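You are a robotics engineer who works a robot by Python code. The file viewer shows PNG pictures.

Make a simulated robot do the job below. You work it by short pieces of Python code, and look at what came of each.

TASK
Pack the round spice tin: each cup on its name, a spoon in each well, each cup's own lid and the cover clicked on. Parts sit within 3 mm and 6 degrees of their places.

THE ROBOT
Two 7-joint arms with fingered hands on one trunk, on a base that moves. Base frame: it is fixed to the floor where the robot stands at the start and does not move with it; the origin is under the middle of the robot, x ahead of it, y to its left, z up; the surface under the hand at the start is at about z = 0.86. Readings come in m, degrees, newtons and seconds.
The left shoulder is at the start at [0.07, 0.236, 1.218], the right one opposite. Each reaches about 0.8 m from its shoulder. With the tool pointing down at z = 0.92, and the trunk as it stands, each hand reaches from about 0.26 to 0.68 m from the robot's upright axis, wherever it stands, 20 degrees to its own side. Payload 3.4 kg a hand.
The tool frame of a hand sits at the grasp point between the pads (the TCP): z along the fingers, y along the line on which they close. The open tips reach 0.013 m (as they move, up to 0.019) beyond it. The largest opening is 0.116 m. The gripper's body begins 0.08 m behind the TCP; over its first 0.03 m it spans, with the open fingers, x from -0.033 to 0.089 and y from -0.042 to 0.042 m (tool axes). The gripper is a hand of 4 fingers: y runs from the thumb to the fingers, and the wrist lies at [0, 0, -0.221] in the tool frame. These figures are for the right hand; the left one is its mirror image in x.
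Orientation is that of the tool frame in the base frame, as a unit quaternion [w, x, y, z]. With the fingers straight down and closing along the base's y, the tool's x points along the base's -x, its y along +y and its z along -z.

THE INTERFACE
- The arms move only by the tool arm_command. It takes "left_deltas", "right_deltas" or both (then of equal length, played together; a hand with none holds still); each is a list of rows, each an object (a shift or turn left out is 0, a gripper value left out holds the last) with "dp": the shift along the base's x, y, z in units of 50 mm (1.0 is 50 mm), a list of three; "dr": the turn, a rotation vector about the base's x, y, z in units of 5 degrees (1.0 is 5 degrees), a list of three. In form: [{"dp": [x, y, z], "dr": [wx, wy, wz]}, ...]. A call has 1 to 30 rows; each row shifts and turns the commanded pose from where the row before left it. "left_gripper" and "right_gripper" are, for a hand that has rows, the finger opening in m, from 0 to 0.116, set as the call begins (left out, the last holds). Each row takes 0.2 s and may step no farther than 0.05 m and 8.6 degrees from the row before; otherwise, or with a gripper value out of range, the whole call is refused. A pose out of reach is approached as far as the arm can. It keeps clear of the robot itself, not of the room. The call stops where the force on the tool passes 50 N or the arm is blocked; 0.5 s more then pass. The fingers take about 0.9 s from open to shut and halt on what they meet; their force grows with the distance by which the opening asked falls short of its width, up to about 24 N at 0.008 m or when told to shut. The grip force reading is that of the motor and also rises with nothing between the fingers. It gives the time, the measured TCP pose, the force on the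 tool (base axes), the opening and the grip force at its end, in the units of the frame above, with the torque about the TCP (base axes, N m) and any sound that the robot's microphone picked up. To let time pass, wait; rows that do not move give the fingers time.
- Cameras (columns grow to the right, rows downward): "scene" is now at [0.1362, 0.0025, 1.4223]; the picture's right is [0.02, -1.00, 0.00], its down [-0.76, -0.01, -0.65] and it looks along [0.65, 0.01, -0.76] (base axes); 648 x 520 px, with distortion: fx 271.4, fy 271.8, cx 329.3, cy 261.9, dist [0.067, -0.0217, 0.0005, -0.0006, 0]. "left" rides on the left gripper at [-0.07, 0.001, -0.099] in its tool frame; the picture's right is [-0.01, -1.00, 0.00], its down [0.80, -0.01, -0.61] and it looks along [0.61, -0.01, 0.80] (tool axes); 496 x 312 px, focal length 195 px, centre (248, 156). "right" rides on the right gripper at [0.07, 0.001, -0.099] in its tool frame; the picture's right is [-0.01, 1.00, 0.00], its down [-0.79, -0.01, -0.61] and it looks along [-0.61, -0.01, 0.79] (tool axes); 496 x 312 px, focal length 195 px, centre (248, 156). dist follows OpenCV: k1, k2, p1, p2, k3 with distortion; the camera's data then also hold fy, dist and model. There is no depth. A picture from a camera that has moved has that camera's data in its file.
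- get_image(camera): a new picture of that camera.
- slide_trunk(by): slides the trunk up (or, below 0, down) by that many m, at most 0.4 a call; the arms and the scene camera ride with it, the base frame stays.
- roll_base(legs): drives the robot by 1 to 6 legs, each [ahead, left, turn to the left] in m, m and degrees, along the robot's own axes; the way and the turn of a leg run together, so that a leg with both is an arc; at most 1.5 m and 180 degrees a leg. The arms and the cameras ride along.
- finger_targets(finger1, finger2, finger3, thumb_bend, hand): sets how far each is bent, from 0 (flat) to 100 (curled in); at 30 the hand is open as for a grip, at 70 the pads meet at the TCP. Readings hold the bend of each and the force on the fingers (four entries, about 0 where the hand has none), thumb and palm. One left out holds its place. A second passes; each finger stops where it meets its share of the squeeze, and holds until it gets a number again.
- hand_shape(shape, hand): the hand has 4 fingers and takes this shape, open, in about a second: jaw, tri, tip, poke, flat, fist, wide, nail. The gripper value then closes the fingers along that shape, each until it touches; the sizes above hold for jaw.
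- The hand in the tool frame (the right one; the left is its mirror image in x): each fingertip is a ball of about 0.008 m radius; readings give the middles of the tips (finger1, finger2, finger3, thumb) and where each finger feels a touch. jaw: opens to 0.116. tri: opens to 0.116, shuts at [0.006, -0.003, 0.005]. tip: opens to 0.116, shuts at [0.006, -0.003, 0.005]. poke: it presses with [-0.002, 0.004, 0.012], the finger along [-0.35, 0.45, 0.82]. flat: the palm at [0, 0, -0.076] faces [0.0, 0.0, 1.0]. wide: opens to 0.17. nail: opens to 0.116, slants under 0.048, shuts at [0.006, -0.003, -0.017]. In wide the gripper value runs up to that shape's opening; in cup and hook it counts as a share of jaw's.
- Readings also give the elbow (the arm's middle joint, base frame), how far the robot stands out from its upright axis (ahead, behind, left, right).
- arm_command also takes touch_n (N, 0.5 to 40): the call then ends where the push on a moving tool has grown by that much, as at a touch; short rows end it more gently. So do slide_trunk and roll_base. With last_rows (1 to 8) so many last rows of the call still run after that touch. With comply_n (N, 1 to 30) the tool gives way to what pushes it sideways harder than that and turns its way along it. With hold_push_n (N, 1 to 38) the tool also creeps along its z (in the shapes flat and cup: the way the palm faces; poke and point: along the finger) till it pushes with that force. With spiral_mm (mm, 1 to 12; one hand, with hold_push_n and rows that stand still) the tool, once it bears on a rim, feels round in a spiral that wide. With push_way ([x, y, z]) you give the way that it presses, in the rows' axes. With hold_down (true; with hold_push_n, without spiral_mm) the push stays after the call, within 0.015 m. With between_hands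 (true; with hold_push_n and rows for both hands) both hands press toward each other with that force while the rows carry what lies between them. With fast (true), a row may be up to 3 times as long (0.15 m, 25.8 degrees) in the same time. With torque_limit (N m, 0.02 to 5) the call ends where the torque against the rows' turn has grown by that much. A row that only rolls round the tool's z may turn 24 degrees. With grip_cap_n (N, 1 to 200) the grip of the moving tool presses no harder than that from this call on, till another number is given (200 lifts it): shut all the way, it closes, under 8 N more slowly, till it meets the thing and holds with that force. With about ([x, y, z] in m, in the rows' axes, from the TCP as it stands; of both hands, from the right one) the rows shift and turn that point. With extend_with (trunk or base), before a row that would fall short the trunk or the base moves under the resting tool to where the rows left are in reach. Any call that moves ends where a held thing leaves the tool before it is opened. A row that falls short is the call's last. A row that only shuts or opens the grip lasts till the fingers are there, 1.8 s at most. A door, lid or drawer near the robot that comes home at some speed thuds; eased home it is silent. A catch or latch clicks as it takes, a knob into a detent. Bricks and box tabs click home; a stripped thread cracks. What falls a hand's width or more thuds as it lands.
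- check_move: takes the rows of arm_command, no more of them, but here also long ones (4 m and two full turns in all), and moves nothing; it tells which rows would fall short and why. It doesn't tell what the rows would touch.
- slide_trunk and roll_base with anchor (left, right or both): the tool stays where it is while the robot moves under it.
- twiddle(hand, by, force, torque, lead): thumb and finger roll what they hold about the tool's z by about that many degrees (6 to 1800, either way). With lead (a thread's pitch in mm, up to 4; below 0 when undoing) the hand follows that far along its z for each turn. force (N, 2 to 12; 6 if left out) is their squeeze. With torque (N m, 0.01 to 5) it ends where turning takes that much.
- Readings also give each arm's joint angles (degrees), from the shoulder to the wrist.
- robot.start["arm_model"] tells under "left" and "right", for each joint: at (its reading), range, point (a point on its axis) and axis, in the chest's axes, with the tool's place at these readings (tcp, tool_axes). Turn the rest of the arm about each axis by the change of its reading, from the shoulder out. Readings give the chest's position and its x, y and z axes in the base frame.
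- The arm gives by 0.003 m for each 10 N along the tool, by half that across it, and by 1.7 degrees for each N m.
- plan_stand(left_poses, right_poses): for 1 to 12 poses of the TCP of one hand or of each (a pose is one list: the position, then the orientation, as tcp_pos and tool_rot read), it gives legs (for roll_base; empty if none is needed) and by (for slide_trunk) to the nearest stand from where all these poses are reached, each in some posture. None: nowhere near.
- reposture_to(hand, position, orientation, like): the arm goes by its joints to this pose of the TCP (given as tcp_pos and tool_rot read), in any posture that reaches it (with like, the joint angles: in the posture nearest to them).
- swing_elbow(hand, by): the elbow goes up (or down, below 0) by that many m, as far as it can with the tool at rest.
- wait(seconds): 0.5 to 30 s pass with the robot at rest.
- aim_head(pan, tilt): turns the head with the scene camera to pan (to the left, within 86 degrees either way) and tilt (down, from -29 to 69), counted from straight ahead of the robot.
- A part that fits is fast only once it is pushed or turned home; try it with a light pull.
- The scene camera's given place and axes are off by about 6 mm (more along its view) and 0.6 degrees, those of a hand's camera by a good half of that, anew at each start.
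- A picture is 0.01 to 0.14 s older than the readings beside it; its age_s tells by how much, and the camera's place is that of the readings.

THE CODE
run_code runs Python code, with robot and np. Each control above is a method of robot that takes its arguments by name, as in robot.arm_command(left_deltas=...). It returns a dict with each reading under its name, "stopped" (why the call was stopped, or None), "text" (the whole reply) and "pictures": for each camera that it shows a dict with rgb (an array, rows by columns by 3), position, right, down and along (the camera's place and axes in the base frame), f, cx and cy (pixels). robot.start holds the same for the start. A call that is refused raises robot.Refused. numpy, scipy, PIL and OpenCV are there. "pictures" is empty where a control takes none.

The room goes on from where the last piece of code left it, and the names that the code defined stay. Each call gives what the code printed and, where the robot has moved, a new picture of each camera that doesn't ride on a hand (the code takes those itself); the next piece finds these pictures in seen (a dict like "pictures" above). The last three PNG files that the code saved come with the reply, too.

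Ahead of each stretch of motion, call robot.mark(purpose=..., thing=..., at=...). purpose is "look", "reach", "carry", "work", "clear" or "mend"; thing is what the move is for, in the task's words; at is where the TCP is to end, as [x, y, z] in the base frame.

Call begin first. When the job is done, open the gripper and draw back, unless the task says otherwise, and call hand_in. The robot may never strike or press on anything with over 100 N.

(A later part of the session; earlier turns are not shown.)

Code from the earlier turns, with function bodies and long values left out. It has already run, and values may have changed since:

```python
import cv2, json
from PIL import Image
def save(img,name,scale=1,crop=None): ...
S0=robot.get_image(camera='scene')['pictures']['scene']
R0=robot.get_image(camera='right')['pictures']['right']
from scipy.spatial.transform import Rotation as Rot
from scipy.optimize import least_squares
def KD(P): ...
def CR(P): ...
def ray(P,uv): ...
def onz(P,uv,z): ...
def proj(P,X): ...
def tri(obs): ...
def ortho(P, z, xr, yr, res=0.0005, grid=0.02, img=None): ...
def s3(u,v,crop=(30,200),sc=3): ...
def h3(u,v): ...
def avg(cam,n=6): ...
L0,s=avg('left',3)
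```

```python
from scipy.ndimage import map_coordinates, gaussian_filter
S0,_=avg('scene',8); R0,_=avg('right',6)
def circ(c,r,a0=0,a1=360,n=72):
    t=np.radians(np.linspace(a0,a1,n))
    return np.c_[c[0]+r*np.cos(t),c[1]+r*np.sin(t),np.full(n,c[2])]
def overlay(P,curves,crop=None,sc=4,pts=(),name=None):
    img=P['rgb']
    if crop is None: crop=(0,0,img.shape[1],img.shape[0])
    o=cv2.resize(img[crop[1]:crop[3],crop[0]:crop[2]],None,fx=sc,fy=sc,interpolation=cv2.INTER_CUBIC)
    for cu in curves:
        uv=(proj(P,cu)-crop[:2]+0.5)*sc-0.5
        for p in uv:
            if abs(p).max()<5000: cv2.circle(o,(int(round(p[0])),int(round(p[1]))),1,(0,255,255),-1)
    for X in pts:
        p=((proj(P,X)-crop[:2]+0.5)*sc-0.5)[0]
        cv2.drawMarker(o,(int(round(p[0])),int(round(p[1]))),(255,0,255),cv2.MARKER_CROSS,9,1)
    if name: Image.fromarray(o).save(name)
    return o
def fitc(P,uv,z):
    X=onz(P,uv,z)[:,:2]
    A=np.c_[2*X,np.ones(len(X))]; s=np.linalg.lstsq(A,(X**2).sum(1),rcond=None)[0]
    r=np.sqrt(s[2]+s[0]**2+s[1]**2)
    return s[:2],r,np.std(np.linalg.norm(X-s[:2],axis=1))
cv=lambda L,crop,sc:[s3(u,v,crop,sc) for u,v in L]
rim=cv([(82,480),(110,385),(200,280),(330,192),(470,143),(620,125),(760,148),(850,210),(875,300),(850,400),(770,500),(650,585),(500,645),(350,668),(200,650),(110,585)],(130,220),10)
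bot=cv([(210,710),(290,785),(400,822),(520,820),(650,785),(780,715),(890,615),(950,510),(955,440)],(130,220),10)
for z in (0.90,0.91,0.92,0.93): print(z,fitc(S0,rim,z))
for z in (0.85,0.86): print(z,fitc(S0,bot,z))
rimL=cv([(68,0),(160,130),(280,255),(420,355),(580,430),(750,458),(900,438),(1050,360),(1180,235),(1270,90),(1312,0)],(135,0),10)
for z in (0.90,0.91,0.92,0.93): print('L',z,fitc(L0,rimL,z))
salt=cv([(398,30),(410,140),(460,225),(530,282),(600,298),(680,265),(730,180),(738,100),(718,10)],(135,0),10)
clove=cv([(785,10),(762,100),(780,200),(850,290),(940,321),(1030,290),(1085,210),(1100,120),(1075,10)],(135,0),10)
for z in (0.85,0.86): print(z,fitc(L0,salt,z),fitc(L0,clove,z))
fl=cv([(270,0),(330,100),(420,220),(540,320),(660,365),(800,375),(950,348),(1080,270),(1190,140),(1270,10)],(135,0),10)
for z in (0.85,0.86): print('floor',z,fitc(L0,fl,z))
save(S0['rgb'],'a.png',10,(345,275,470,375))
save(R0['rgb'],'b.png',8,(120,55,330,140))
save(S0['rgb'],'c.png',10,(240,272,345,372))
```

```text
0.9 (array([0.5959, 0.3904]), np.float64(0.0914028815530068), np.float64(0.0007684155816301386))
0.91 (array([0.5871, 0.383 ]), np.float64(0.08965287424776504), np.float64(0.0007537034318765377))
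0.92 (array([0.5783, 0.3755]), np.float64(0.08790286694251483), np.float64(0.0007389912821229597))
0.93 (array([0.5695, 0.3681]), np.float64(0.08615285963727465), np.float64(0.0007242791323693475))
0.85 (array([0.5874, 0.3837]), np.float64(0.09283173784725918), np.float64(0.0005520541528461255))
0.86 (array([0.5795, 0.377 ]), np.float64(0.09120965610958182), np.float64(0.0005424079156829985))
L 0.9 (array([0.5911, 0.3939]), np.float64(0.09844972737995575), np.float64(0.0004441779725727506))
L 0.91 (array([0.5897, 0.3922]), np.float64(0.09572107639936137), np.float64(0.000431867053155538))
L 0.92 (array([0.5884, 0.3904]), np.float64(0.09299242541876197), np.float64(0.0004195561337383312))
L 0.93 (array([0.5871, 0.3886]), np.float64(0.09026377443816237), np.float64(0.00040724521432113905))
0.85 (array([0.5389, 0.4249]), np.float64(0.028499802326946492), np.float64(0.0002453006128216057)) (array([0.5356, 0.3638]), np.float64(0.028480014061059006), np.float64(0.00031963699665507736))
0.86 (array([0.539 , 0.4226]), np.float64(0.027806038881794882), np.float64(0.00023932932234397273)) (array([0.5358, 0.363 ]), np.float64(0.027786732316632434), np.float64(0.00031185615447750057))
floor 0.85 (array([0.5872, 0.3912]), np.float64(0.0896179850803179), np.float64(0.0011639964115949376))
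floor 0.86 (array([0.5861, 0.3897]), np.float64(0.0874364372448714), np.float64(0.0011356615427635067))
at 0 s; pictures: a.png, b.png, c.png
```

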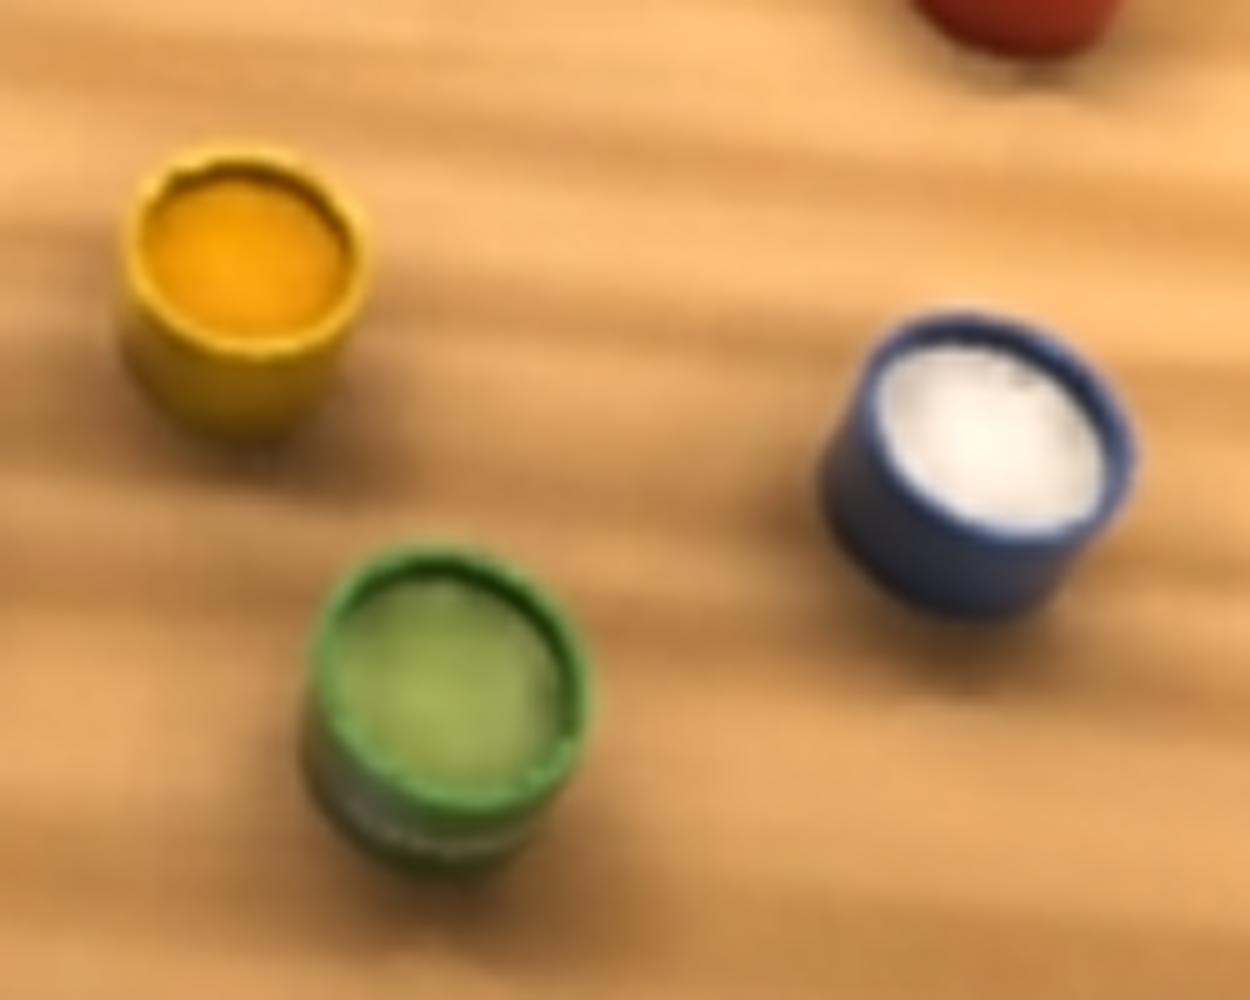

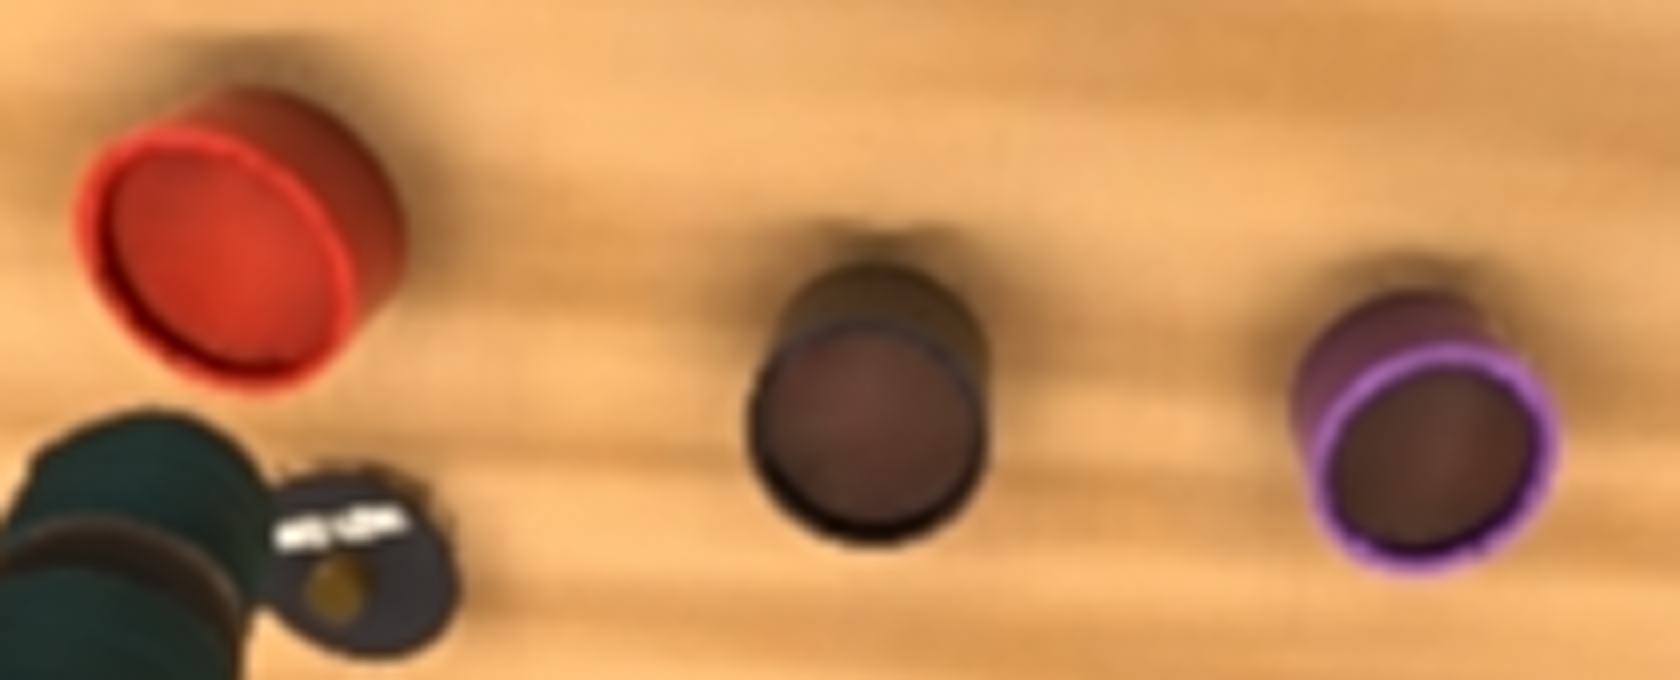

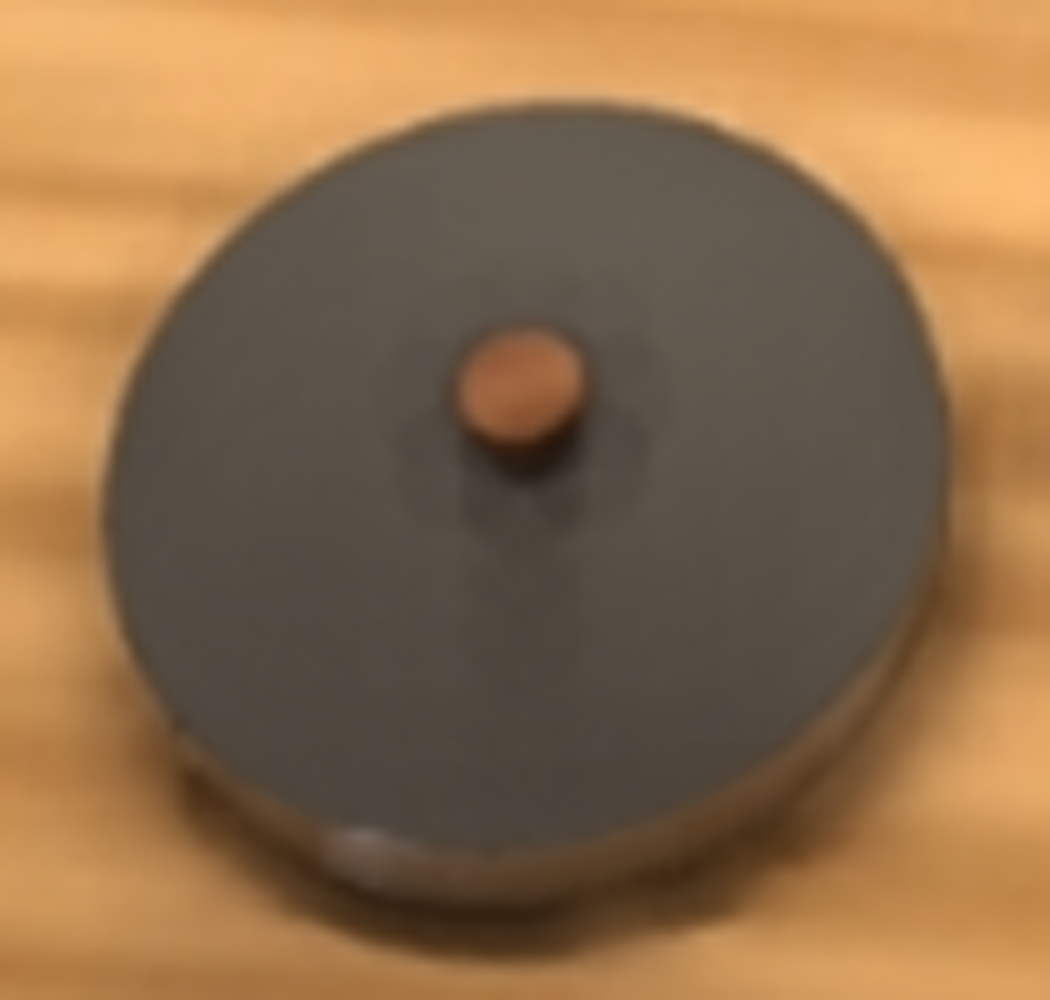

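```python
AM=robot.start['arm_model']
def rotm(ax,a):
    x,y,z=ax; c,s=np.cos(a),np.sin(a); C=1-c
    return np.array([[c+x*x*C,x*y*C-z*s,x*z*C+y*s],[y*x*C+z*s,c+y*y*C,y*z*C-x*s],[z*x*C-y*s,z*y*C+x*s,c+z*z*C]])
def fk(h,q,full=False):
    m=AM[h]; R=np.eye(3); t=np.zeros(3); pts=[]
    for i in range(7):
        ax=np.array(m['axis'][i]);ax/=np.linalg.norm(ax);p=np.array(m['point'][i])
        pts.append(R@p+t)
        Ri=rotm(ax,np.radians(q[i]-m['at'][i])); t=R@(p-Ri@p)+t; R=R@Ri
    out=(R@np.array(m['tcp'])+t, R@np.array(m['tool_axes']).T)
    return out+(np.array(pts),) if full else out
R_DOWN=np.diag([-1.,1,-1])
def Rz(d): return rotm((0,0,1),np.radians(d))
def Rt(yaw): return Rz(yaw)@R_DOWN
def quat(R):
    q=Rot.from_matrix(R).as_quat(); return [float(q[3]),float(q[0]),float(q[1]),float(q[2])]
def q2R(q): return Rot.from_quat([q[1],q[2],q[3],q[0]]).as_matrix()
def ik(h,p,R,base=(0,0,0),cz=1.2196,q0=None):
    m=AM[h]; rg=np.array(m['range']); B=Rz(base[2])
    pc=B.T@(np.array(p)-[base[0],base[1],cz])-[0.009,0,0]; Rc=B.T@R
    if q0 is None: q0=np.array(m['at'])
    q0=np.clip(q0,rg[:,0]+1,rg[:,1]-1)
    def f(q):
        pp,RR=fk(h,q); return np.r_[(pp-pc)*1000,np.degrees(Rot.from_matrix(RR@Rc.T).as_rotvec())*3,(q-q0)*0.002]
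    s=least_squares(f,q0,bounds=(rg[:,0],rg[:,1]),max_nfev=60)
    return s.x,np.linalg.norm(s.fun[:6])
p,R,pts=fk('right',AM['right']['at'],True);print(pts, np.linalg.norm(pts[3]-pts[1]),np.linalg.norm(pts[5]-pts[3]),np.linalg.norm(pts[5]-p))
CUP={'green':(0.38,-0.119),'yellow':(0.478,-0.083),'blue':(0.44,-0.24),'red':(0.596,-0.294),'black':(0.632,-0.157),'purple':(0.636,-0.03),'orange':(0.68,-0.508)}
TC=np.array([0.588,0.388])
def pose(p,yaw): return [float(v) for v in p]+quat(Rt(yaw))
tin=[pose([TC[0]+0.06*np.cos(np.radians(a)),TC[1]+0.06*np.sin(np.radians(a)),0.89],60) for a in (27,87,147)]
print(robot.plan_stand(right_poses=tin)['text'])
print(robot.plan_stand(right_poses=tin+[pose([*c,0.89],60) for c in CUP.values()])['text'])
print(robot.plan_stand(right_poses=tin+[pose([*c,0.89],60) for k,c in CUP.items() if k!='orange'])['text'])
print(robot.plan_stand(right_poses=tin+[pose([*CUP['orange'],0.89],60),pose([0.45,-0.47,0.91],60)])['text'])
print(onz(S0,(333,473),0.25),onz(S0,(333,473),0.35))
```

```text
[[ 0.0661 -0.1702  0.0002]
 [ 0.0661 -0.2371  0.0001]
 [ 0.1432 -0.2648  0.0049]
 [ 0.3315 -0.3041  0.0267]
 [ 0.4155 -0.2579  0.0593]
 [ 0.5487 -0.1194  0.1345]
 [ 0.549  -0.1194  0.0795]] 0.2750158540884507 0.30481268018243596 0.22140334234152836
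legs: [[0.225, 0.225, 0.0], [0.0, 0.0, 30.0]]
by: 0.0
legs: None
by: None
legs: [[0.225, 0.225, 0.0], [0.0, 0.0, 30.0]]
by: 0.1
legs: [[0.15, 0.0, 0.0], [0.0, 0.0, 60.0]]
by: -0.1
[ 0.2129 -0.0099  0.25  ] [ 0.2063 -0.0088  0.35  ]
at 0 s; pictures: scene
```

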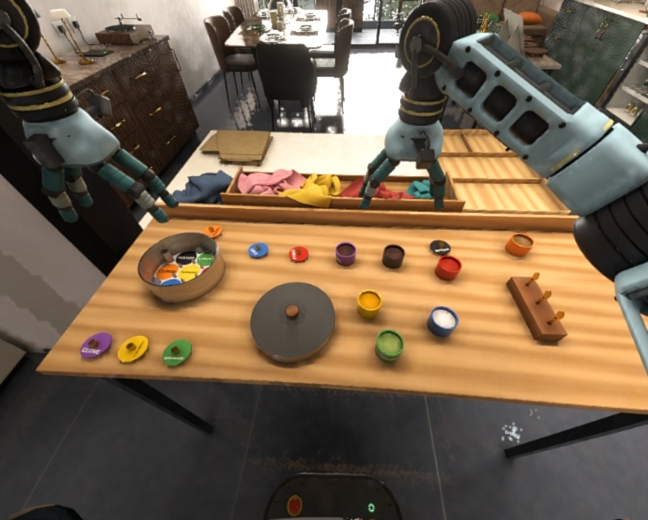

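```python
robot.mark(purpose='reach',thing='turmeric cup',at=[0.478,-0.083,0.89])
r=robot.hand_shape(shape='tip',hand='right')
print(r['text'])
R1,_=avg('right',3)
save(R1['rgb'],'a.png',3)
S1,_=avg('scene',4)
save(S1['rgb'],'b.png',8,(345,110,470,225))
```

```text
time_s: 0.9
left_tcp_pos: [0.4745, 0.329, 1.1627]
left_tool_rot: [-0.001, 0.0, 1.0, -0.001]
left_wrist_force: [-0.1, 0.4, 0.5]
left_moment: [-0.04, 0.0, -0.01]
left_opening: 0.1161
left_finger_force: 0.1
left_shape: jaw
left_bend: [30.0, 30.0, 30.0, 30.0]
left_finger forces: [0.0, 0.0, 0.0, 0.0, 0.1, 0.0]
left_fingertips: [[-0.0187, 0.0663, 0.0044], [0.0193, 0.0661, 0.0051], [0.0188, -0.0665, 0.0047], [-0.0189, -0.0671, 0.0058]]
left_joint angles: [99.3, 59.7, -72.4, 91.8, -83.9, 115.3, -55.7]
left_elbow: [0.2303, 0.4581, 1.2547]
right_tcp_pos: [0.557, -0.1186, 1.1286]
right_tool_rot: [-0.001, 0.0, 1.0, -0.001]
right_wrist_force: [0.0, -0.8, 0.2]
right_moment: [-0.01, 0.02, 0.0]
right_opening: 0.116
right_finger_force: 0.1
right_shape: tip
right_bend: [30.0, 30.0, 30.0, 30.0]
right_finger forces: [0.1, 0.0, 0.1, 0.0, 0.0, 0.0]
right_fingertips: [[0.0195, 0.0659, 0.0051], [-0.0185, 0.0657, 0.0049], [-0.0184, -0.0666, 0.0054], [0.0189, -0.0654, 0.0047]]
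right_joint angles: [93.4, 19.6, -69.4, 66.1, -96.1, 111.2, 136.0]
right_elbow: [0.3349, -0.3038, 1.2428]
trunk travel left (down, up): [-0.725, 0.215]
robot x, y, heading: [-0.0051, 0.0015, -0.0]
stands out: [0.608, 0.263, 0.528, 0.377]
chest position: [0.0039, 0.0004, 1.2196]
chest axes: [[1.0, 0.0, -0.0032], [0.0, 1.0, -0.0009], [0.0032, 0.0009, 1.0]]
head pan, tilt: [1.0, 49.1]
at 1 s; pictures: scene, a.png, b.png
```

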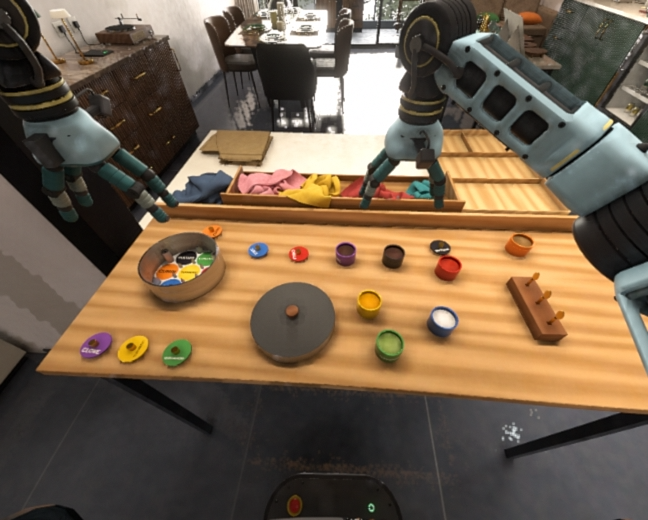

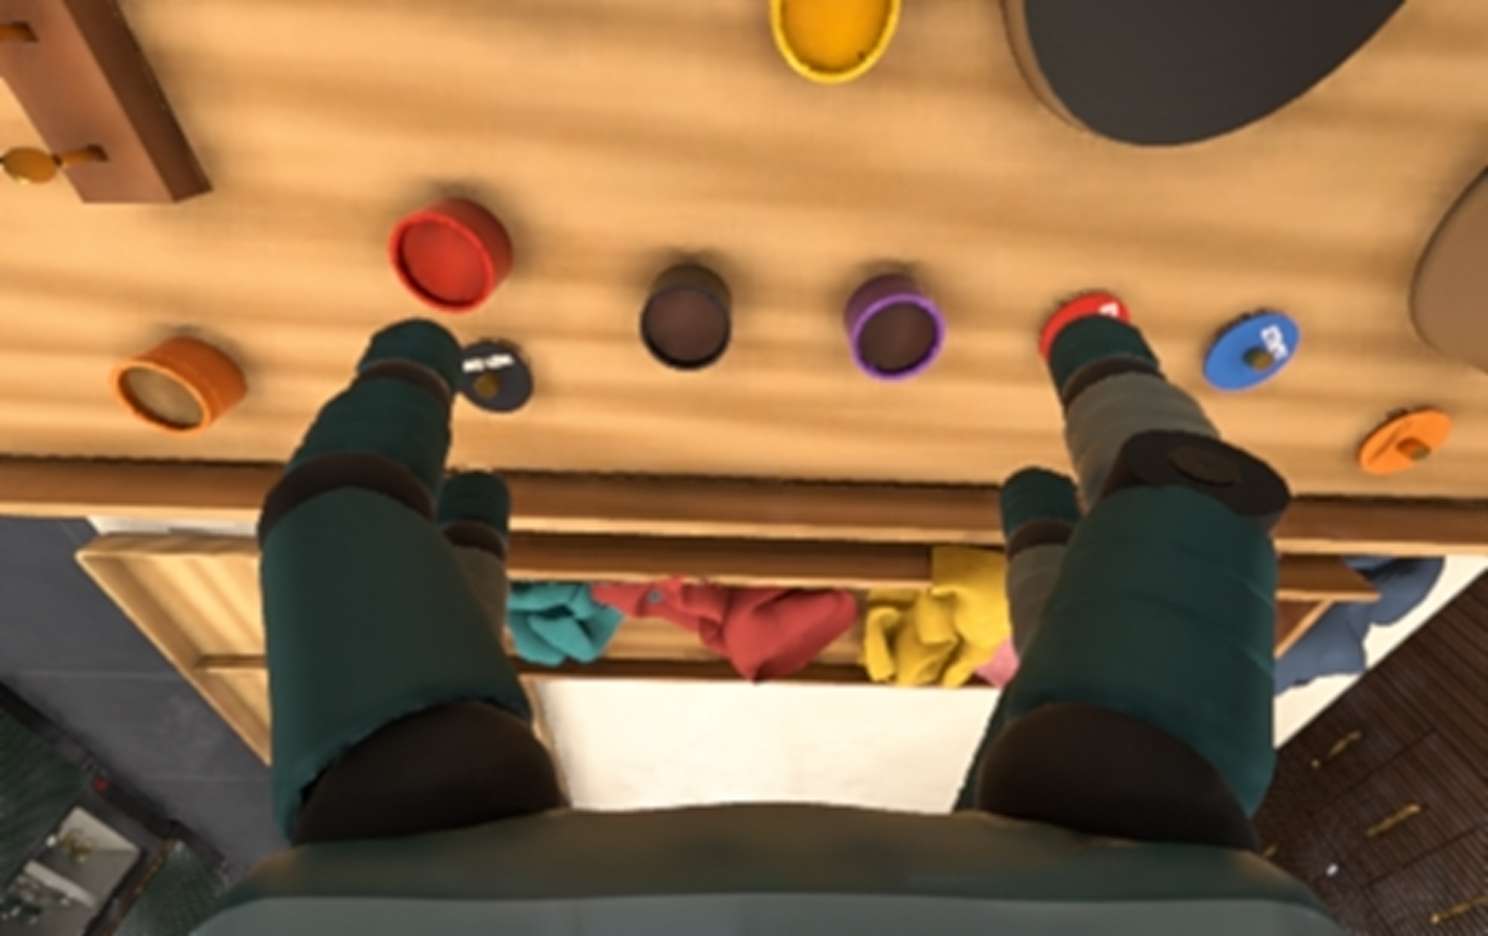

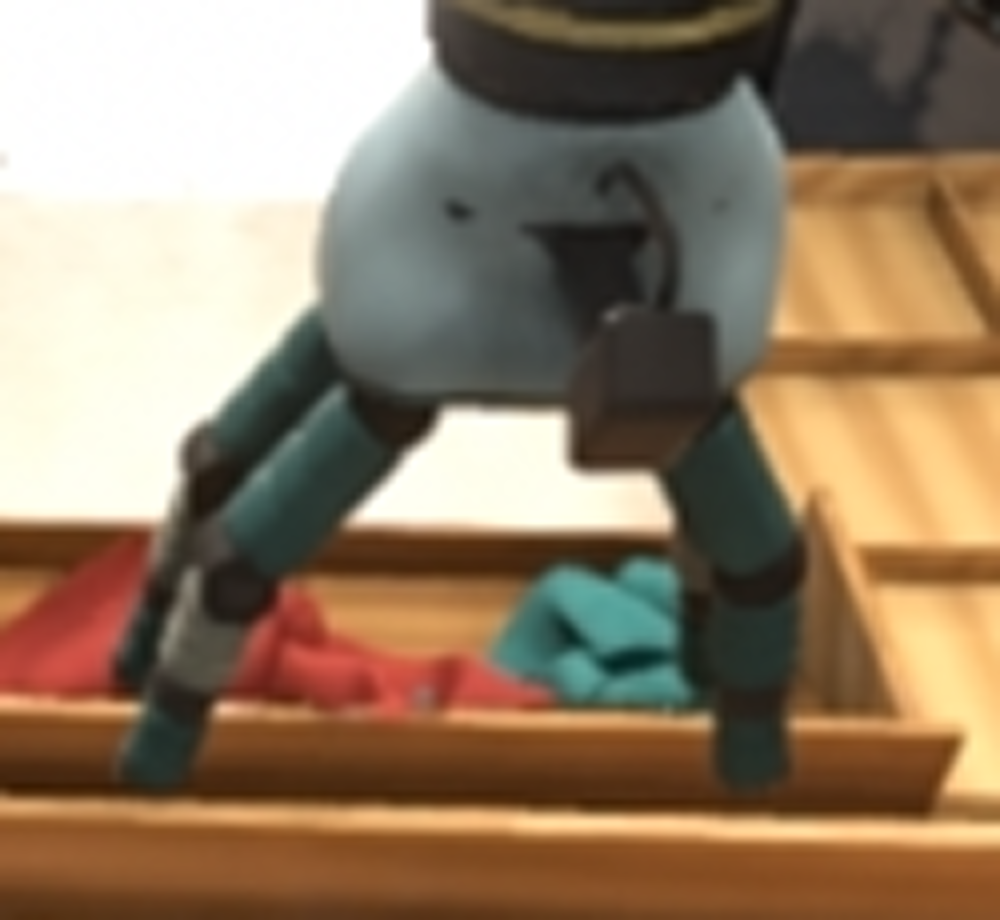

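```python
PL_ANG={'black':27,'orange':87,'blue':147,'purple':207,'red':267,'green':327}
for base in [(0.075,0.24,30),(0.06,0.21,38)]:
    print(base)
    for k,c in CUP.items():
        q,e=ik('right',[*c,0.89],Rt(60),base); print(k,q.round(0),round(e,1),(Rz(base[2])@fk('right',q,True)[2][3]+[base[0],base[1],1.22]).round(2))
    for k,a in PL_ANG.items():
        p=[TC[0]+0.06*np.cos(np.radians(a)),TC[1]+0.06*np.sin(np.radians(a))]
        for z in (0.89,0.99):
            q,e=ik('right',[*p,z],Rt(100),base); print(' place',k,z,q.round(0),round(e,1))
```

```text
(0.075, 0.24, 30)
green [  49.  147. -108.  140.  -99.   38.   52.] 0.0 [ 0.19 -0.17  1.35]
yellow [  71.  131. -104.  132. -100.   61.   62.] 0.0 [ 0.23 -0.2   1.26]
blue [  80.  144. -109.  110.  -91.   64.   25.] 0.0 [ 0.16 -0.19  1.25]
red [  80.  110. -107.   68.  -76.   67.   15.] 0.0 [ 0.32 -0.2   1.22]
black [  76.  106. -100.   89.  -86.   67.   42.] 0.0 [ 0.34 -0.19  1.23]
purple [ 73.  98. -94. 103. -93.  69.  65.] 0.0 [ 0.38 -0.17  1.22]
orange [ 14.  83. -60.  11. -48.  52. -19.] 93.6 [ 0.41 -0.15  1.17]
 place black 0.89 [  74.   21.  -83.   62. -104.   84.   61.] 0.0
 place black 0.99 [  82.   23.  -78.   67. -100.   95.   63.] 0.0
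 place orange 0.89 [  74.   17.  -84.   67. -105.   85.   70.] 0.0
 place orange 0.99 [  81.   19.  -79.   72. -100.   96.   72.] 0.0
 place blue 0.89 [  72.   25.  -86.   87. -106.   86.   82.] 0.0
 place blue 0.99 [ 79.  26. -78.  91. -99.  97.  83.] 0.0
 place purple 0.89 [  71.   38.  -86.  100. -106.   85.   83.] 0.0
 place purple 0.99 [ 78.  38. -77. 104. -98.  97.  84.] 0.0
 place red 0.89 [  71.   43.  -85.   96. -105.   84.   73.] 0.0
 place red 0.99 [ 78.  44. -76. 100. -98.  97.  74.] 0.0
 place green 0.89 [  72.   34.  -82.   78. -104.   84.   63.] 0.0
 place green 0.99 [ 80.  36. -77.  82. -99.  96.  65.] 0.0
(0.06, 0.21, 38)
green [  32.  147. -109.  142.  -96.   20.   57.] 0.0 [ 0.27 -0.15  1.4 ]
yellow [  73.  139. -108.  133. -101.   60.   63.] 0.0 [ 0.24 -0.21  1.27]
blue [  61.  147. -112.  112.  -78.   47.   23.] 0.0 [ 0.21 -0.19  1.31]
red [  78.  119. -109.   71.  -74.   65.   15.] 0.0 [ 0.33 -0.2   1.23]
black [  76.  115. -102.   91.  -84.   65.   43.] 0.0 [ 0.35 -0.2   1.24]
purple [ 71. 106. -95. 105. -91.  67.  67.] 0.0 [ 0.39 -0.18  1.23]
orange [  14.   83. -146.   11.   45.   53.  -29.] 89.5 [ 0.42 -0.16  1.17]
 place black 0.89 [  72.   28.  -79.   63. -105.   85.   62.] 0.0
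 place black 0.99 [  80.   30.  -75.   68. -101.   96.   64.] 0.0
 place orange 0.89 [  73.   25.  -83.   68. -104.   84.   71.] 0.0
 place orange 0.99 [  81.   26.  -77.   72. -100.   96.   73.] 0.0
 place blue 0.89 [  72.   32.  -84.   87. -105.   85.   83.] 0.0
 place blue 0.99 [ 79.  33. -77.  91. -99.  97.  84.] 0.0
 place purple 0.89 [  70.   45.  -85.  101. -105.   84.   85.] 0.0
 place purple 0.99 [ 77.  46. -76. 105. -98.  97.  86.] 0.0
 place red 0.89 [  70.   50.  -83.   97. -104.   83.   75.] 0.0
 place red 0.99 [ 77.  52. -75. 101. -97.  96.  76.] 0.0
 place green 0.89 [  70.   42.  -80.   79. -104.   84.   64.] 0.0
 place green 0.99 [ 78.  43. -75.  83. -99.  96.  66.] 0.0
at 1 s; pictures: none, as the robot has not moved
```

```python
ST={'r':r}
def upd(r): ST['r']=r; return r
def tcp(h): return np.array(ST['r'][h+'_tcp_pos']),q2R(ST['r'][h+'_tool_rot'])
def yawof(R):
    M=R@R_DOWN.T; return np.degrees(np.arctan2(M[1,0],M[0,0]))
def show(r,h):
    p,R=np.array(r[h+'_tcp_pos']),q2R(r[h+'_tool_rot'])
    print('t',r['time_s'],'stopped',r['stopped'],'| tcp',p,'yaw %.1f'%yawof(R),'z',R[:,2].round(3),'F',r[h+'_wrist_force'],'M',r[h+'_moment'],'open',r[h+'_opening'],'grip',r[h+'_finger_force'])
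    print('   tips',np.array(r[h+'_fingertips']).tolist(),'bend',r[h+'_bend'],'ff',r[h+'_finger forces'],'q',r[h+'_joint angles'],'base',r['robot x, y, heading'])
    known=('time_s','left_tcp','left_tool','left_wrist','left_moment','left_opening','left_finger','left_shape','left_bend','left_joint','left_elbow','right_tcp','right_tool','right_wrist','right_moment','right_opening','right_finger','right_shape','right_bend','right_joint','right_elbow','trunk travel','robot x','stands out','chest','head pan')
    for l in r['text'].split('\n'):
        if not l.startswith(known): print('   >>',l)
def leg_to(x,y,hd):
    bx,by,bh=ST['r']['robot x, y, heading']
    d=Rz(-bh)[:2,:2]@np.array([x-bx,y-by]); th=np.radians(hd-bh)
    V=np.eye(2) if abs(th)<1e-4 else np.array([[np.sin(th),-(1-np.cos(th))],[1-np.cos(th),np.sin(th)]])/th
    a=np.linalg.solve(V,d); return [float(a[0]),float(a[1]),float(hd-bh)]
def cam_in_tool(P,r,h):
    p,R=np.array(r[h+'_tcp_pos']),q2R(r[h+'_tool_rot']); return R.T@(P['position']-p),CR(P)@R
robot.mark(purpose='reach',thing='turmeric cup',at=[0.478,-0.083,0.89])
r=upd(robot.roll_base(legs=[leg_to(0.06,0.26,22)]))
print(r['text'])
S2,_=avg('scene',8);R2,_=avg('right',4);L2,_=avg('left',4)
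save(S2['rgb'],'a.png',3,(150,170,648,480))
save(R2['rgb'],'b.png',3); save(L2['rgb'],'c.png',3)
```

```text
time_s: 3.5
left_tcp_pos: [0.3869, 0.7356, 1.1625]
left_tool_rot: [-0.001, -0.188, 0.982, -0.001]
left_wrist_force: [0.4, 0.4, -0.9]
left_moment: [0.02, -0.01, 0.01]
left_opening: 0.1161
left_finger_force: 0.2
left_shape: jaw
left_bend: [30.0, 30.0, 30.0, 30.0]
left_finger forces: [0.0, 0.1, 0.0, 0.0, 0.0, 0.0]
left_fingertips: [[-0.0187, 0.0663, 0.0044], [0.0193, 0.0661, 0.0051], [0.0188, -0.0665, 0.0047], [-0.0189, -0.0671, 0.0058]]
left_joint angles: [99.3, 59.7, -72.4, 91.9, -83.9, 115.3, -55.7]
left_elbow: [0.1083, 0.7647, 1.2524]
right_tcp_pos: [0.6282, 0.3507, 1.1281]
right_tool_rot: [0.0, -0.187, 0.982, 0.0]
right_wrist_force: [1.0, 0.8, -0.6]
right_moment: [0.02, 0.01, -0.02]
right_opening: 0.116
right_finger_force: 0.1
right_shape: tip
right_bend: [30.0, 30.0, 30.0, 30.0]
right_finger forces: [0.1, 0.0, 0.1, 0.1, 0.0, 0.1]
right_fingertips: [[0.0195, 0.0659, 0.0051], [-0.0185, 0.0657, 0.0049], [-0.0184, -0.0666, 0.0054], [0.0189, -0.0654, 0.0047]]
right_joint angles: [93.4, 19.6, -69.4, 66.2, -96.1, 111.2, 136.0]
right_elbow: [0.4911, 0.0956, 1.2418]
trunk travel left (down, up): [-0.725, 0.215]
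robot x, y, heading: [0.069, 0.2561, 21.8]
stands out: [0.608, 0.263, 0.528, 0.378]
chest position: [0.0716, 0.257, 1.2188]
chest axes: [[0.9294, 0.3692, -0.003], [-0.3692, 0.9294, -0.0002], [0.0027, 0.0013, 1.0]]
head pan, tilt: [1.0, 49.1]
at 4 s; pictures: scene, a.png, b.png, c.png
```

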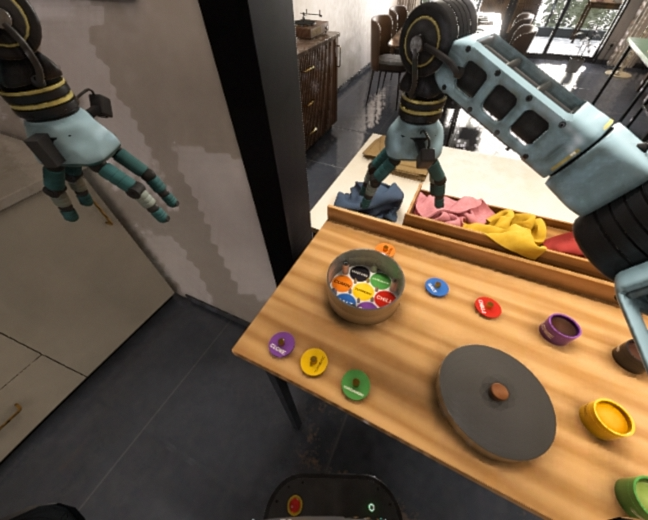

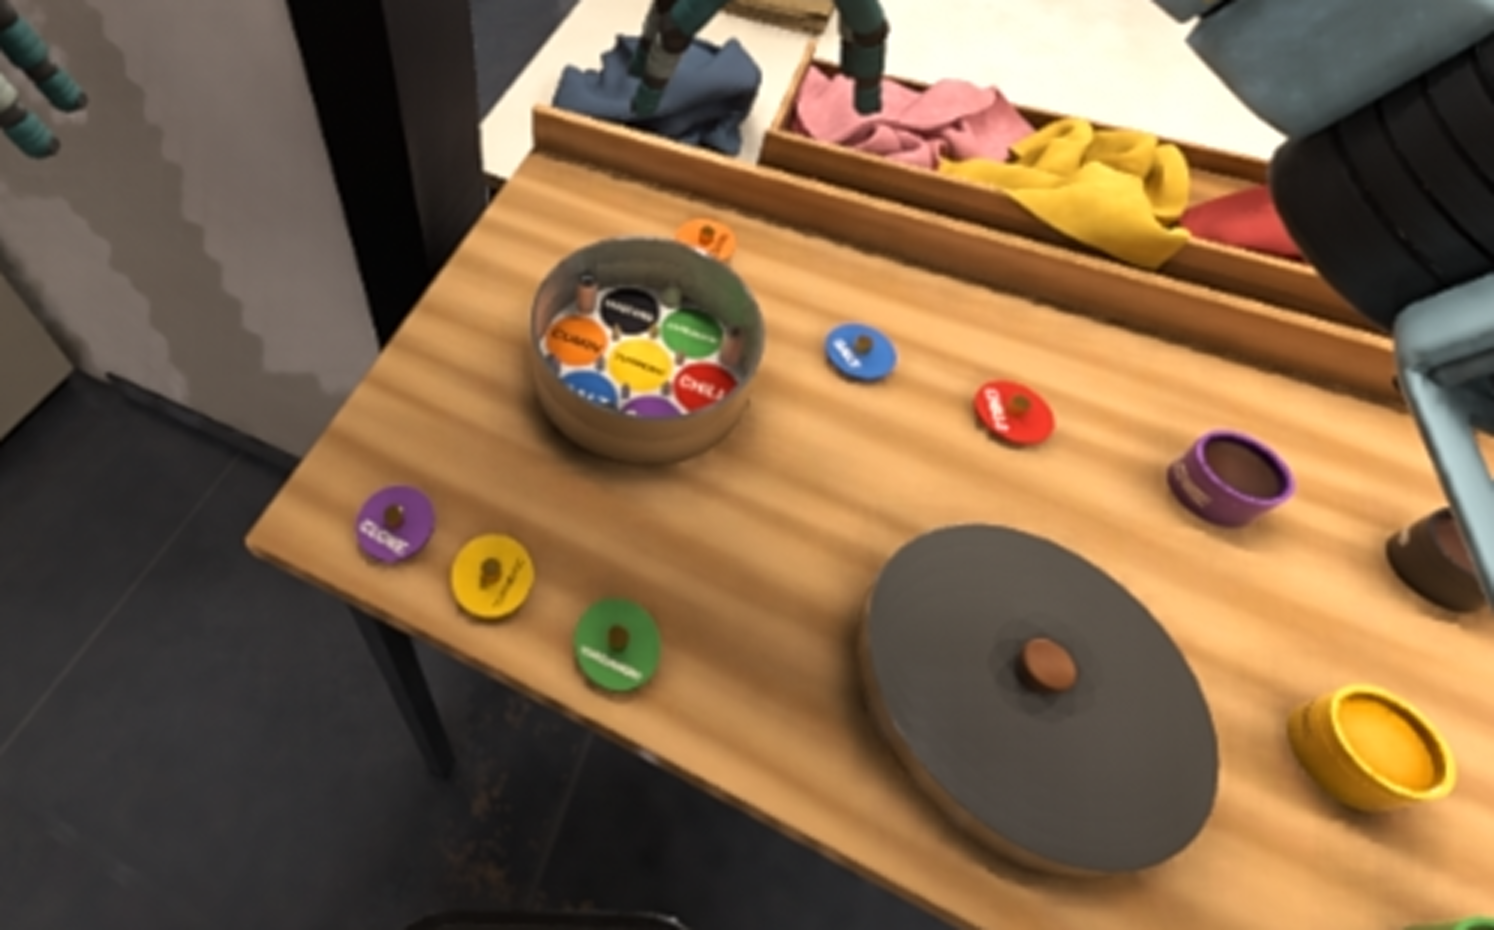

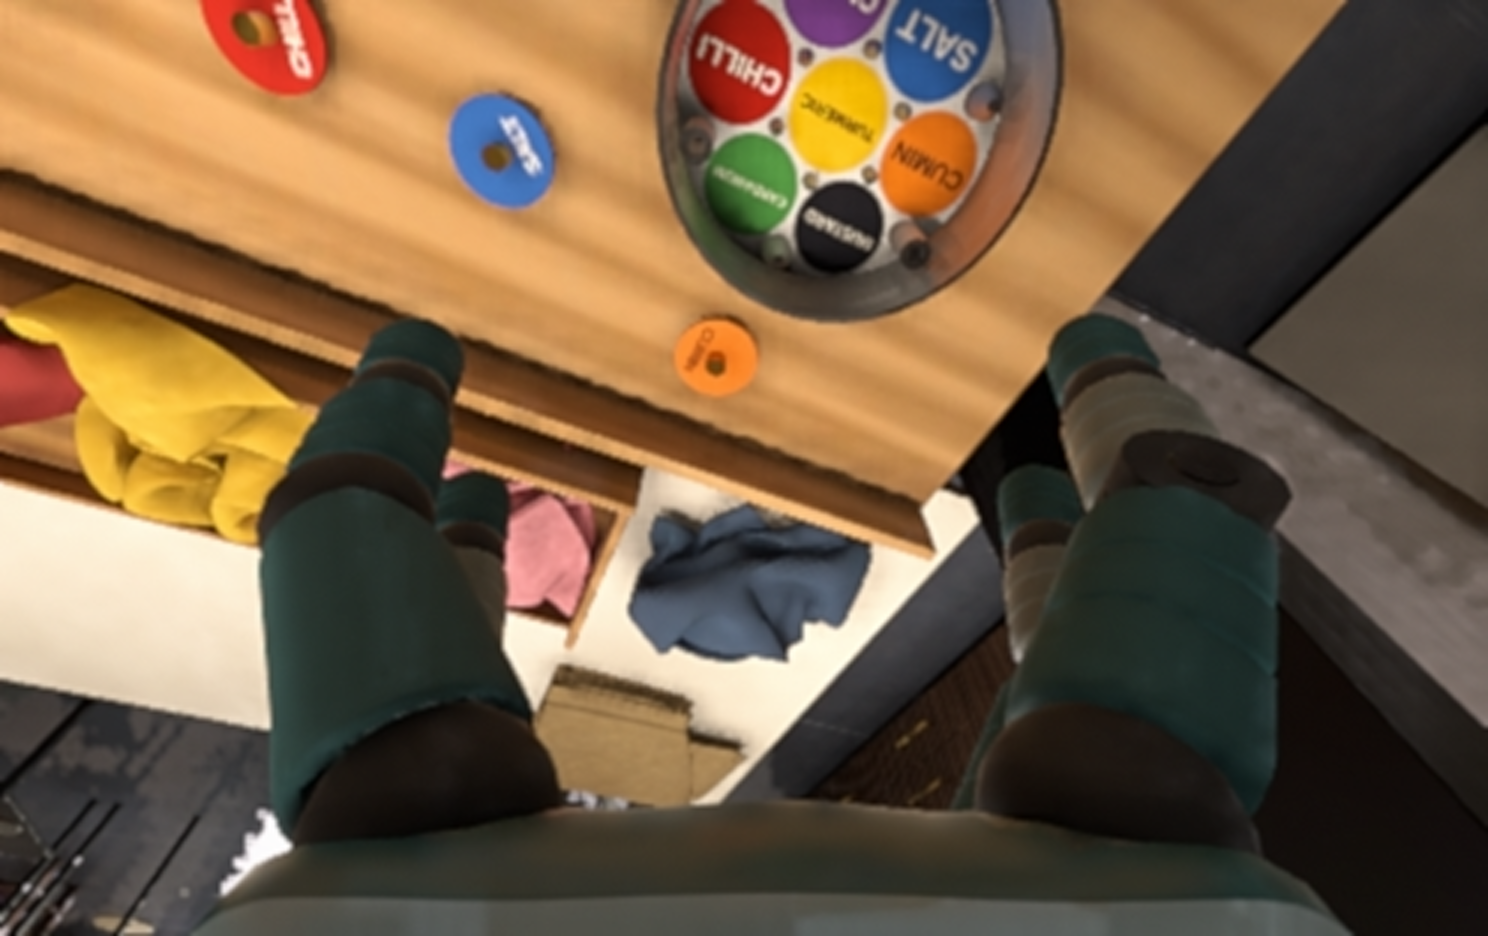

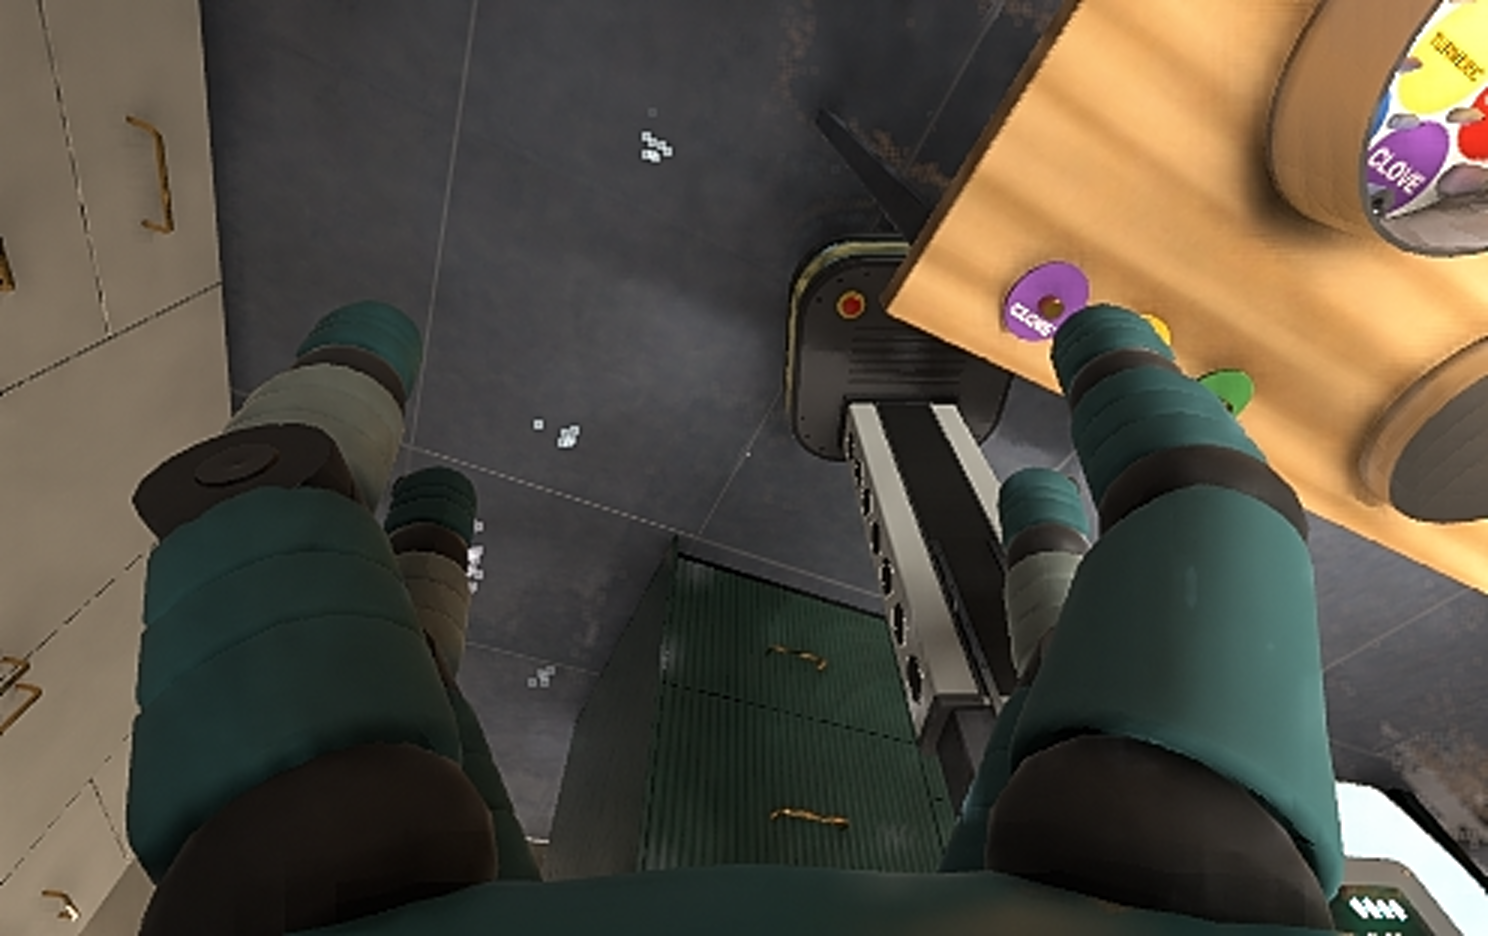

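```python
CAL={'scene':np.zeros(6),'left':np.zeros(6),'right':np.zeros(6)}
for P,c in ((S0,'scene'),(S2,'scene'),(L0,'left'),(L2,'left'),(R0,'right'),(R2,'right')): P['cam']=c
def cor(P,d=None):
    if d is None: d=CAL[P['cam']]
    M=CR(P); Q=dict(P); Q['position']=np.array(P['position'])+M.T@d[:3]
    M2=Rot.from_rotvec(d[3:]).as_matrix()@M
    Q['right'],Q['down'],Q['along']=M2; return Q
s2=lambda u,v:s3(u,v,(150,170),3)
PT={'dY':[(S2,s2(641,364)),(R2,h3(838,114)),(S0,s3(592,528,(130,220),10))],
'dO':[(S2,s2(577,341)),(R2,h3(928,162)),(S0,s3(373,517,(130,220),10))],
'dK':[(S2,s2(630,309)),(R2,h3(840,226)),(S0,s3(562,380,(130,220),10))],
'dG':[(S2,s2(692,333)),(R2,h3(751,183))],
'dR':[(S2,s2(706,388)),(R2,h3(739,61))],
'lG':[(S0,s3(441,458)),(S2,s2(618,645)),(L0,h3(735,325))],
'lY':[(S0,s3(309,447)),(S2,s2(492,577)),(L0,h3(601,314))],
'lP':[(S0,s3(198,436)),(S2,s2(395,523)),(L0,h3(481,302)),(L2,h3(1046,302))],
'lB':[(S0,s3(684,150)),(S2,s2(861,351)),(R0,h3(1251,350)),(R2,h3(501,152))],
'lR':[(S0,s3(806,162)),(S2,s2(1014,412))],
'lO':[(R0,h3(1403,441)),(R2,h3(716,357)),(S0,s3(548,94))],
'ck':[(S0,s3(521,387,(240,272),10)),(S2,s2(1050,663)),(L0,s3(502,538,(310,0),7))],
'cG':[(S0,s3(452,675,(345,275),10)),(L0,s3(1113,770,(310,0),7))],
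'cY':[(S0,s3(247,252,(345,275),10)),(S2,s2(1392,743))],
'cP':[(S0,s3(948,149)),(S2,s2(1244,467)),(R0,s3(1436,460,(120,55),8))],
'cK':[(S0,s3(1092,156)),(R0,s3(868,433,(120,55),8))],
'cR':[(S0,s3(1258,192)),(R0,s3(215,260,(120,55),8))],
'cO':[(S0,s3(1474,122)),(R0,h3(160,395))]}
keys=list(PT); X0=np.array([tri(PT[k])[0] for k in keys])
SG={'scene':np.r_[.005,.005,.008,[np.radians(.6)]*3],'left':np.r_[.003,.003,.004,[np.radians(.35)]*3],'right':np.r_[.003,.003,.004,[np.radians(.35)]*3]}
def f(x):
    cal={c:x[6*i:6*i+6] for i,c in enumerate(CAL)}; X=x[18:].reshape(-1,3); res=[]
    for k,XX in zip(keys,X):
        for P,uv in PT[k]: res+=list((proj(cor(P,cal[P['cam']]),XX)[0]-uv)/0.4)
    for c in cal: res+=list(cal[c]/SG[c])
    for g in 'dlc':
        z=np.array([XX[2] for k,XX in zip(keys,X) if k[0]==g and k!='ck']); res+=list((z-z.mean())/0.0003)
    return np.array(res)
s=least_squares(f,np.r_[np.zeros(18),X0.ravel()],x_scale=0.001)
for i,c in enumerate(CAL): CAL[c]=s.x[6*i:6*i+6].copy(); print(c,CAL[c][:3]*1000,np.degrees(CAL[c][3:]))
for k,XX in zip(keys,s.x[18:].reshape(-1,3)): print(k,XX,[(proj(cor(P),XX)[0]-uv).round(1).tolist() for P,uv in PT[k]])
save(R2['rgb'],'a.png',9,(212,0,362,135))
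save(S2['rgb'],'b.png',12,(320,238,412,330))
save(L2['rgb'],'c.png',9,(400,0,496,100))
```

```text
scene [-0.5962 -3.7904 -4.6668] [-0.304   0.5664 -0.2197]
left [1.4427 0.6358 4.6519] [ 0.1457 -0.1843 -0.2058]
right [-0.1632  1.443   1.2656] [ 0.0437 -0.1523  0.109 ]
dY [0.583  0.3858 0.8685] [[-0.1, 0.1], [-0.0, -0.1], [0.0, -0.4]]
dO [0.5854 0.4427 0.8685] [[0.2, -0.0], [0.2, -0.0], [0.1, -0.1]]
dK [0.6337 0.4124 0.8686] [[-0.1, 0.5], [-0.1, 0.2], [-0.1, -0.1]]
dG [0.6308 0.3553 0.8686] [[0.0, -0.0], [0.0, -0.0]]
dR [0.5807 0.3292 0.8686] [[0.2, 0.2], [0.1, 0.1]]
lG [0.3683 0.3317 0.869 ] [[0.1, -0.0], [-0.1, -0.1], [0.1, 0.1]]
lY [0.3762 0.4253 0.8691] [[0.1, 0.1], [-0.0, -0.0], [-0.1, -0.0]]
lP [0.3844 0.5058 0.8691] [[-0.0, 0.0], [-0.0, 0.1], [0.1, -0.0], [-0.1, -0.2]]
lB [0.6657 0.222  0.869 ] [[0.1, -0.1], [-0.2, -0.0], [0.2, 0.2], [-0.2, -0.1]]
lR [0.6515 0.1057 0.869 ] [[-0.0, -0.0], [0.0, 0.0]]
lO [0.7395 0.3725 0.8691] [[-0.1, -0.2], [-0.2, 0.2], [-0.3, 0.2]]
ck [0.4457 0.0967 0.9101] [[-0.1, -0.1], [0.1, 0.1], [-0.1, -0.1]]
cG [ 0.3812 -0.1101  0.9   ] [[-0.0, -0.1], [0.0, 0.2]]
cY [ 0.4806 -0.0768  0.9001] [[0.1, 0.3], [0.0, -0.2]]
cP [ 0.64   -0.0252  0.9001] [[-0.2, 0.0], [-0.0, -0.2], [-0.2, -0.1]]
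cK [ 0.633  -0.1526  0.9   ] [[0.0, -0.0], [0.0, -0.0]]
cR [ 0.5937 -0.2857  0.9   ] [[0.2, -0.2], [0.2, -0.1]]
cO [ 0.6774 -0.4935  0.9001] [[0.1, 0.1], [0.1, 0.0]]
at 4 s; pictures: a.png, b.png, c.png
```

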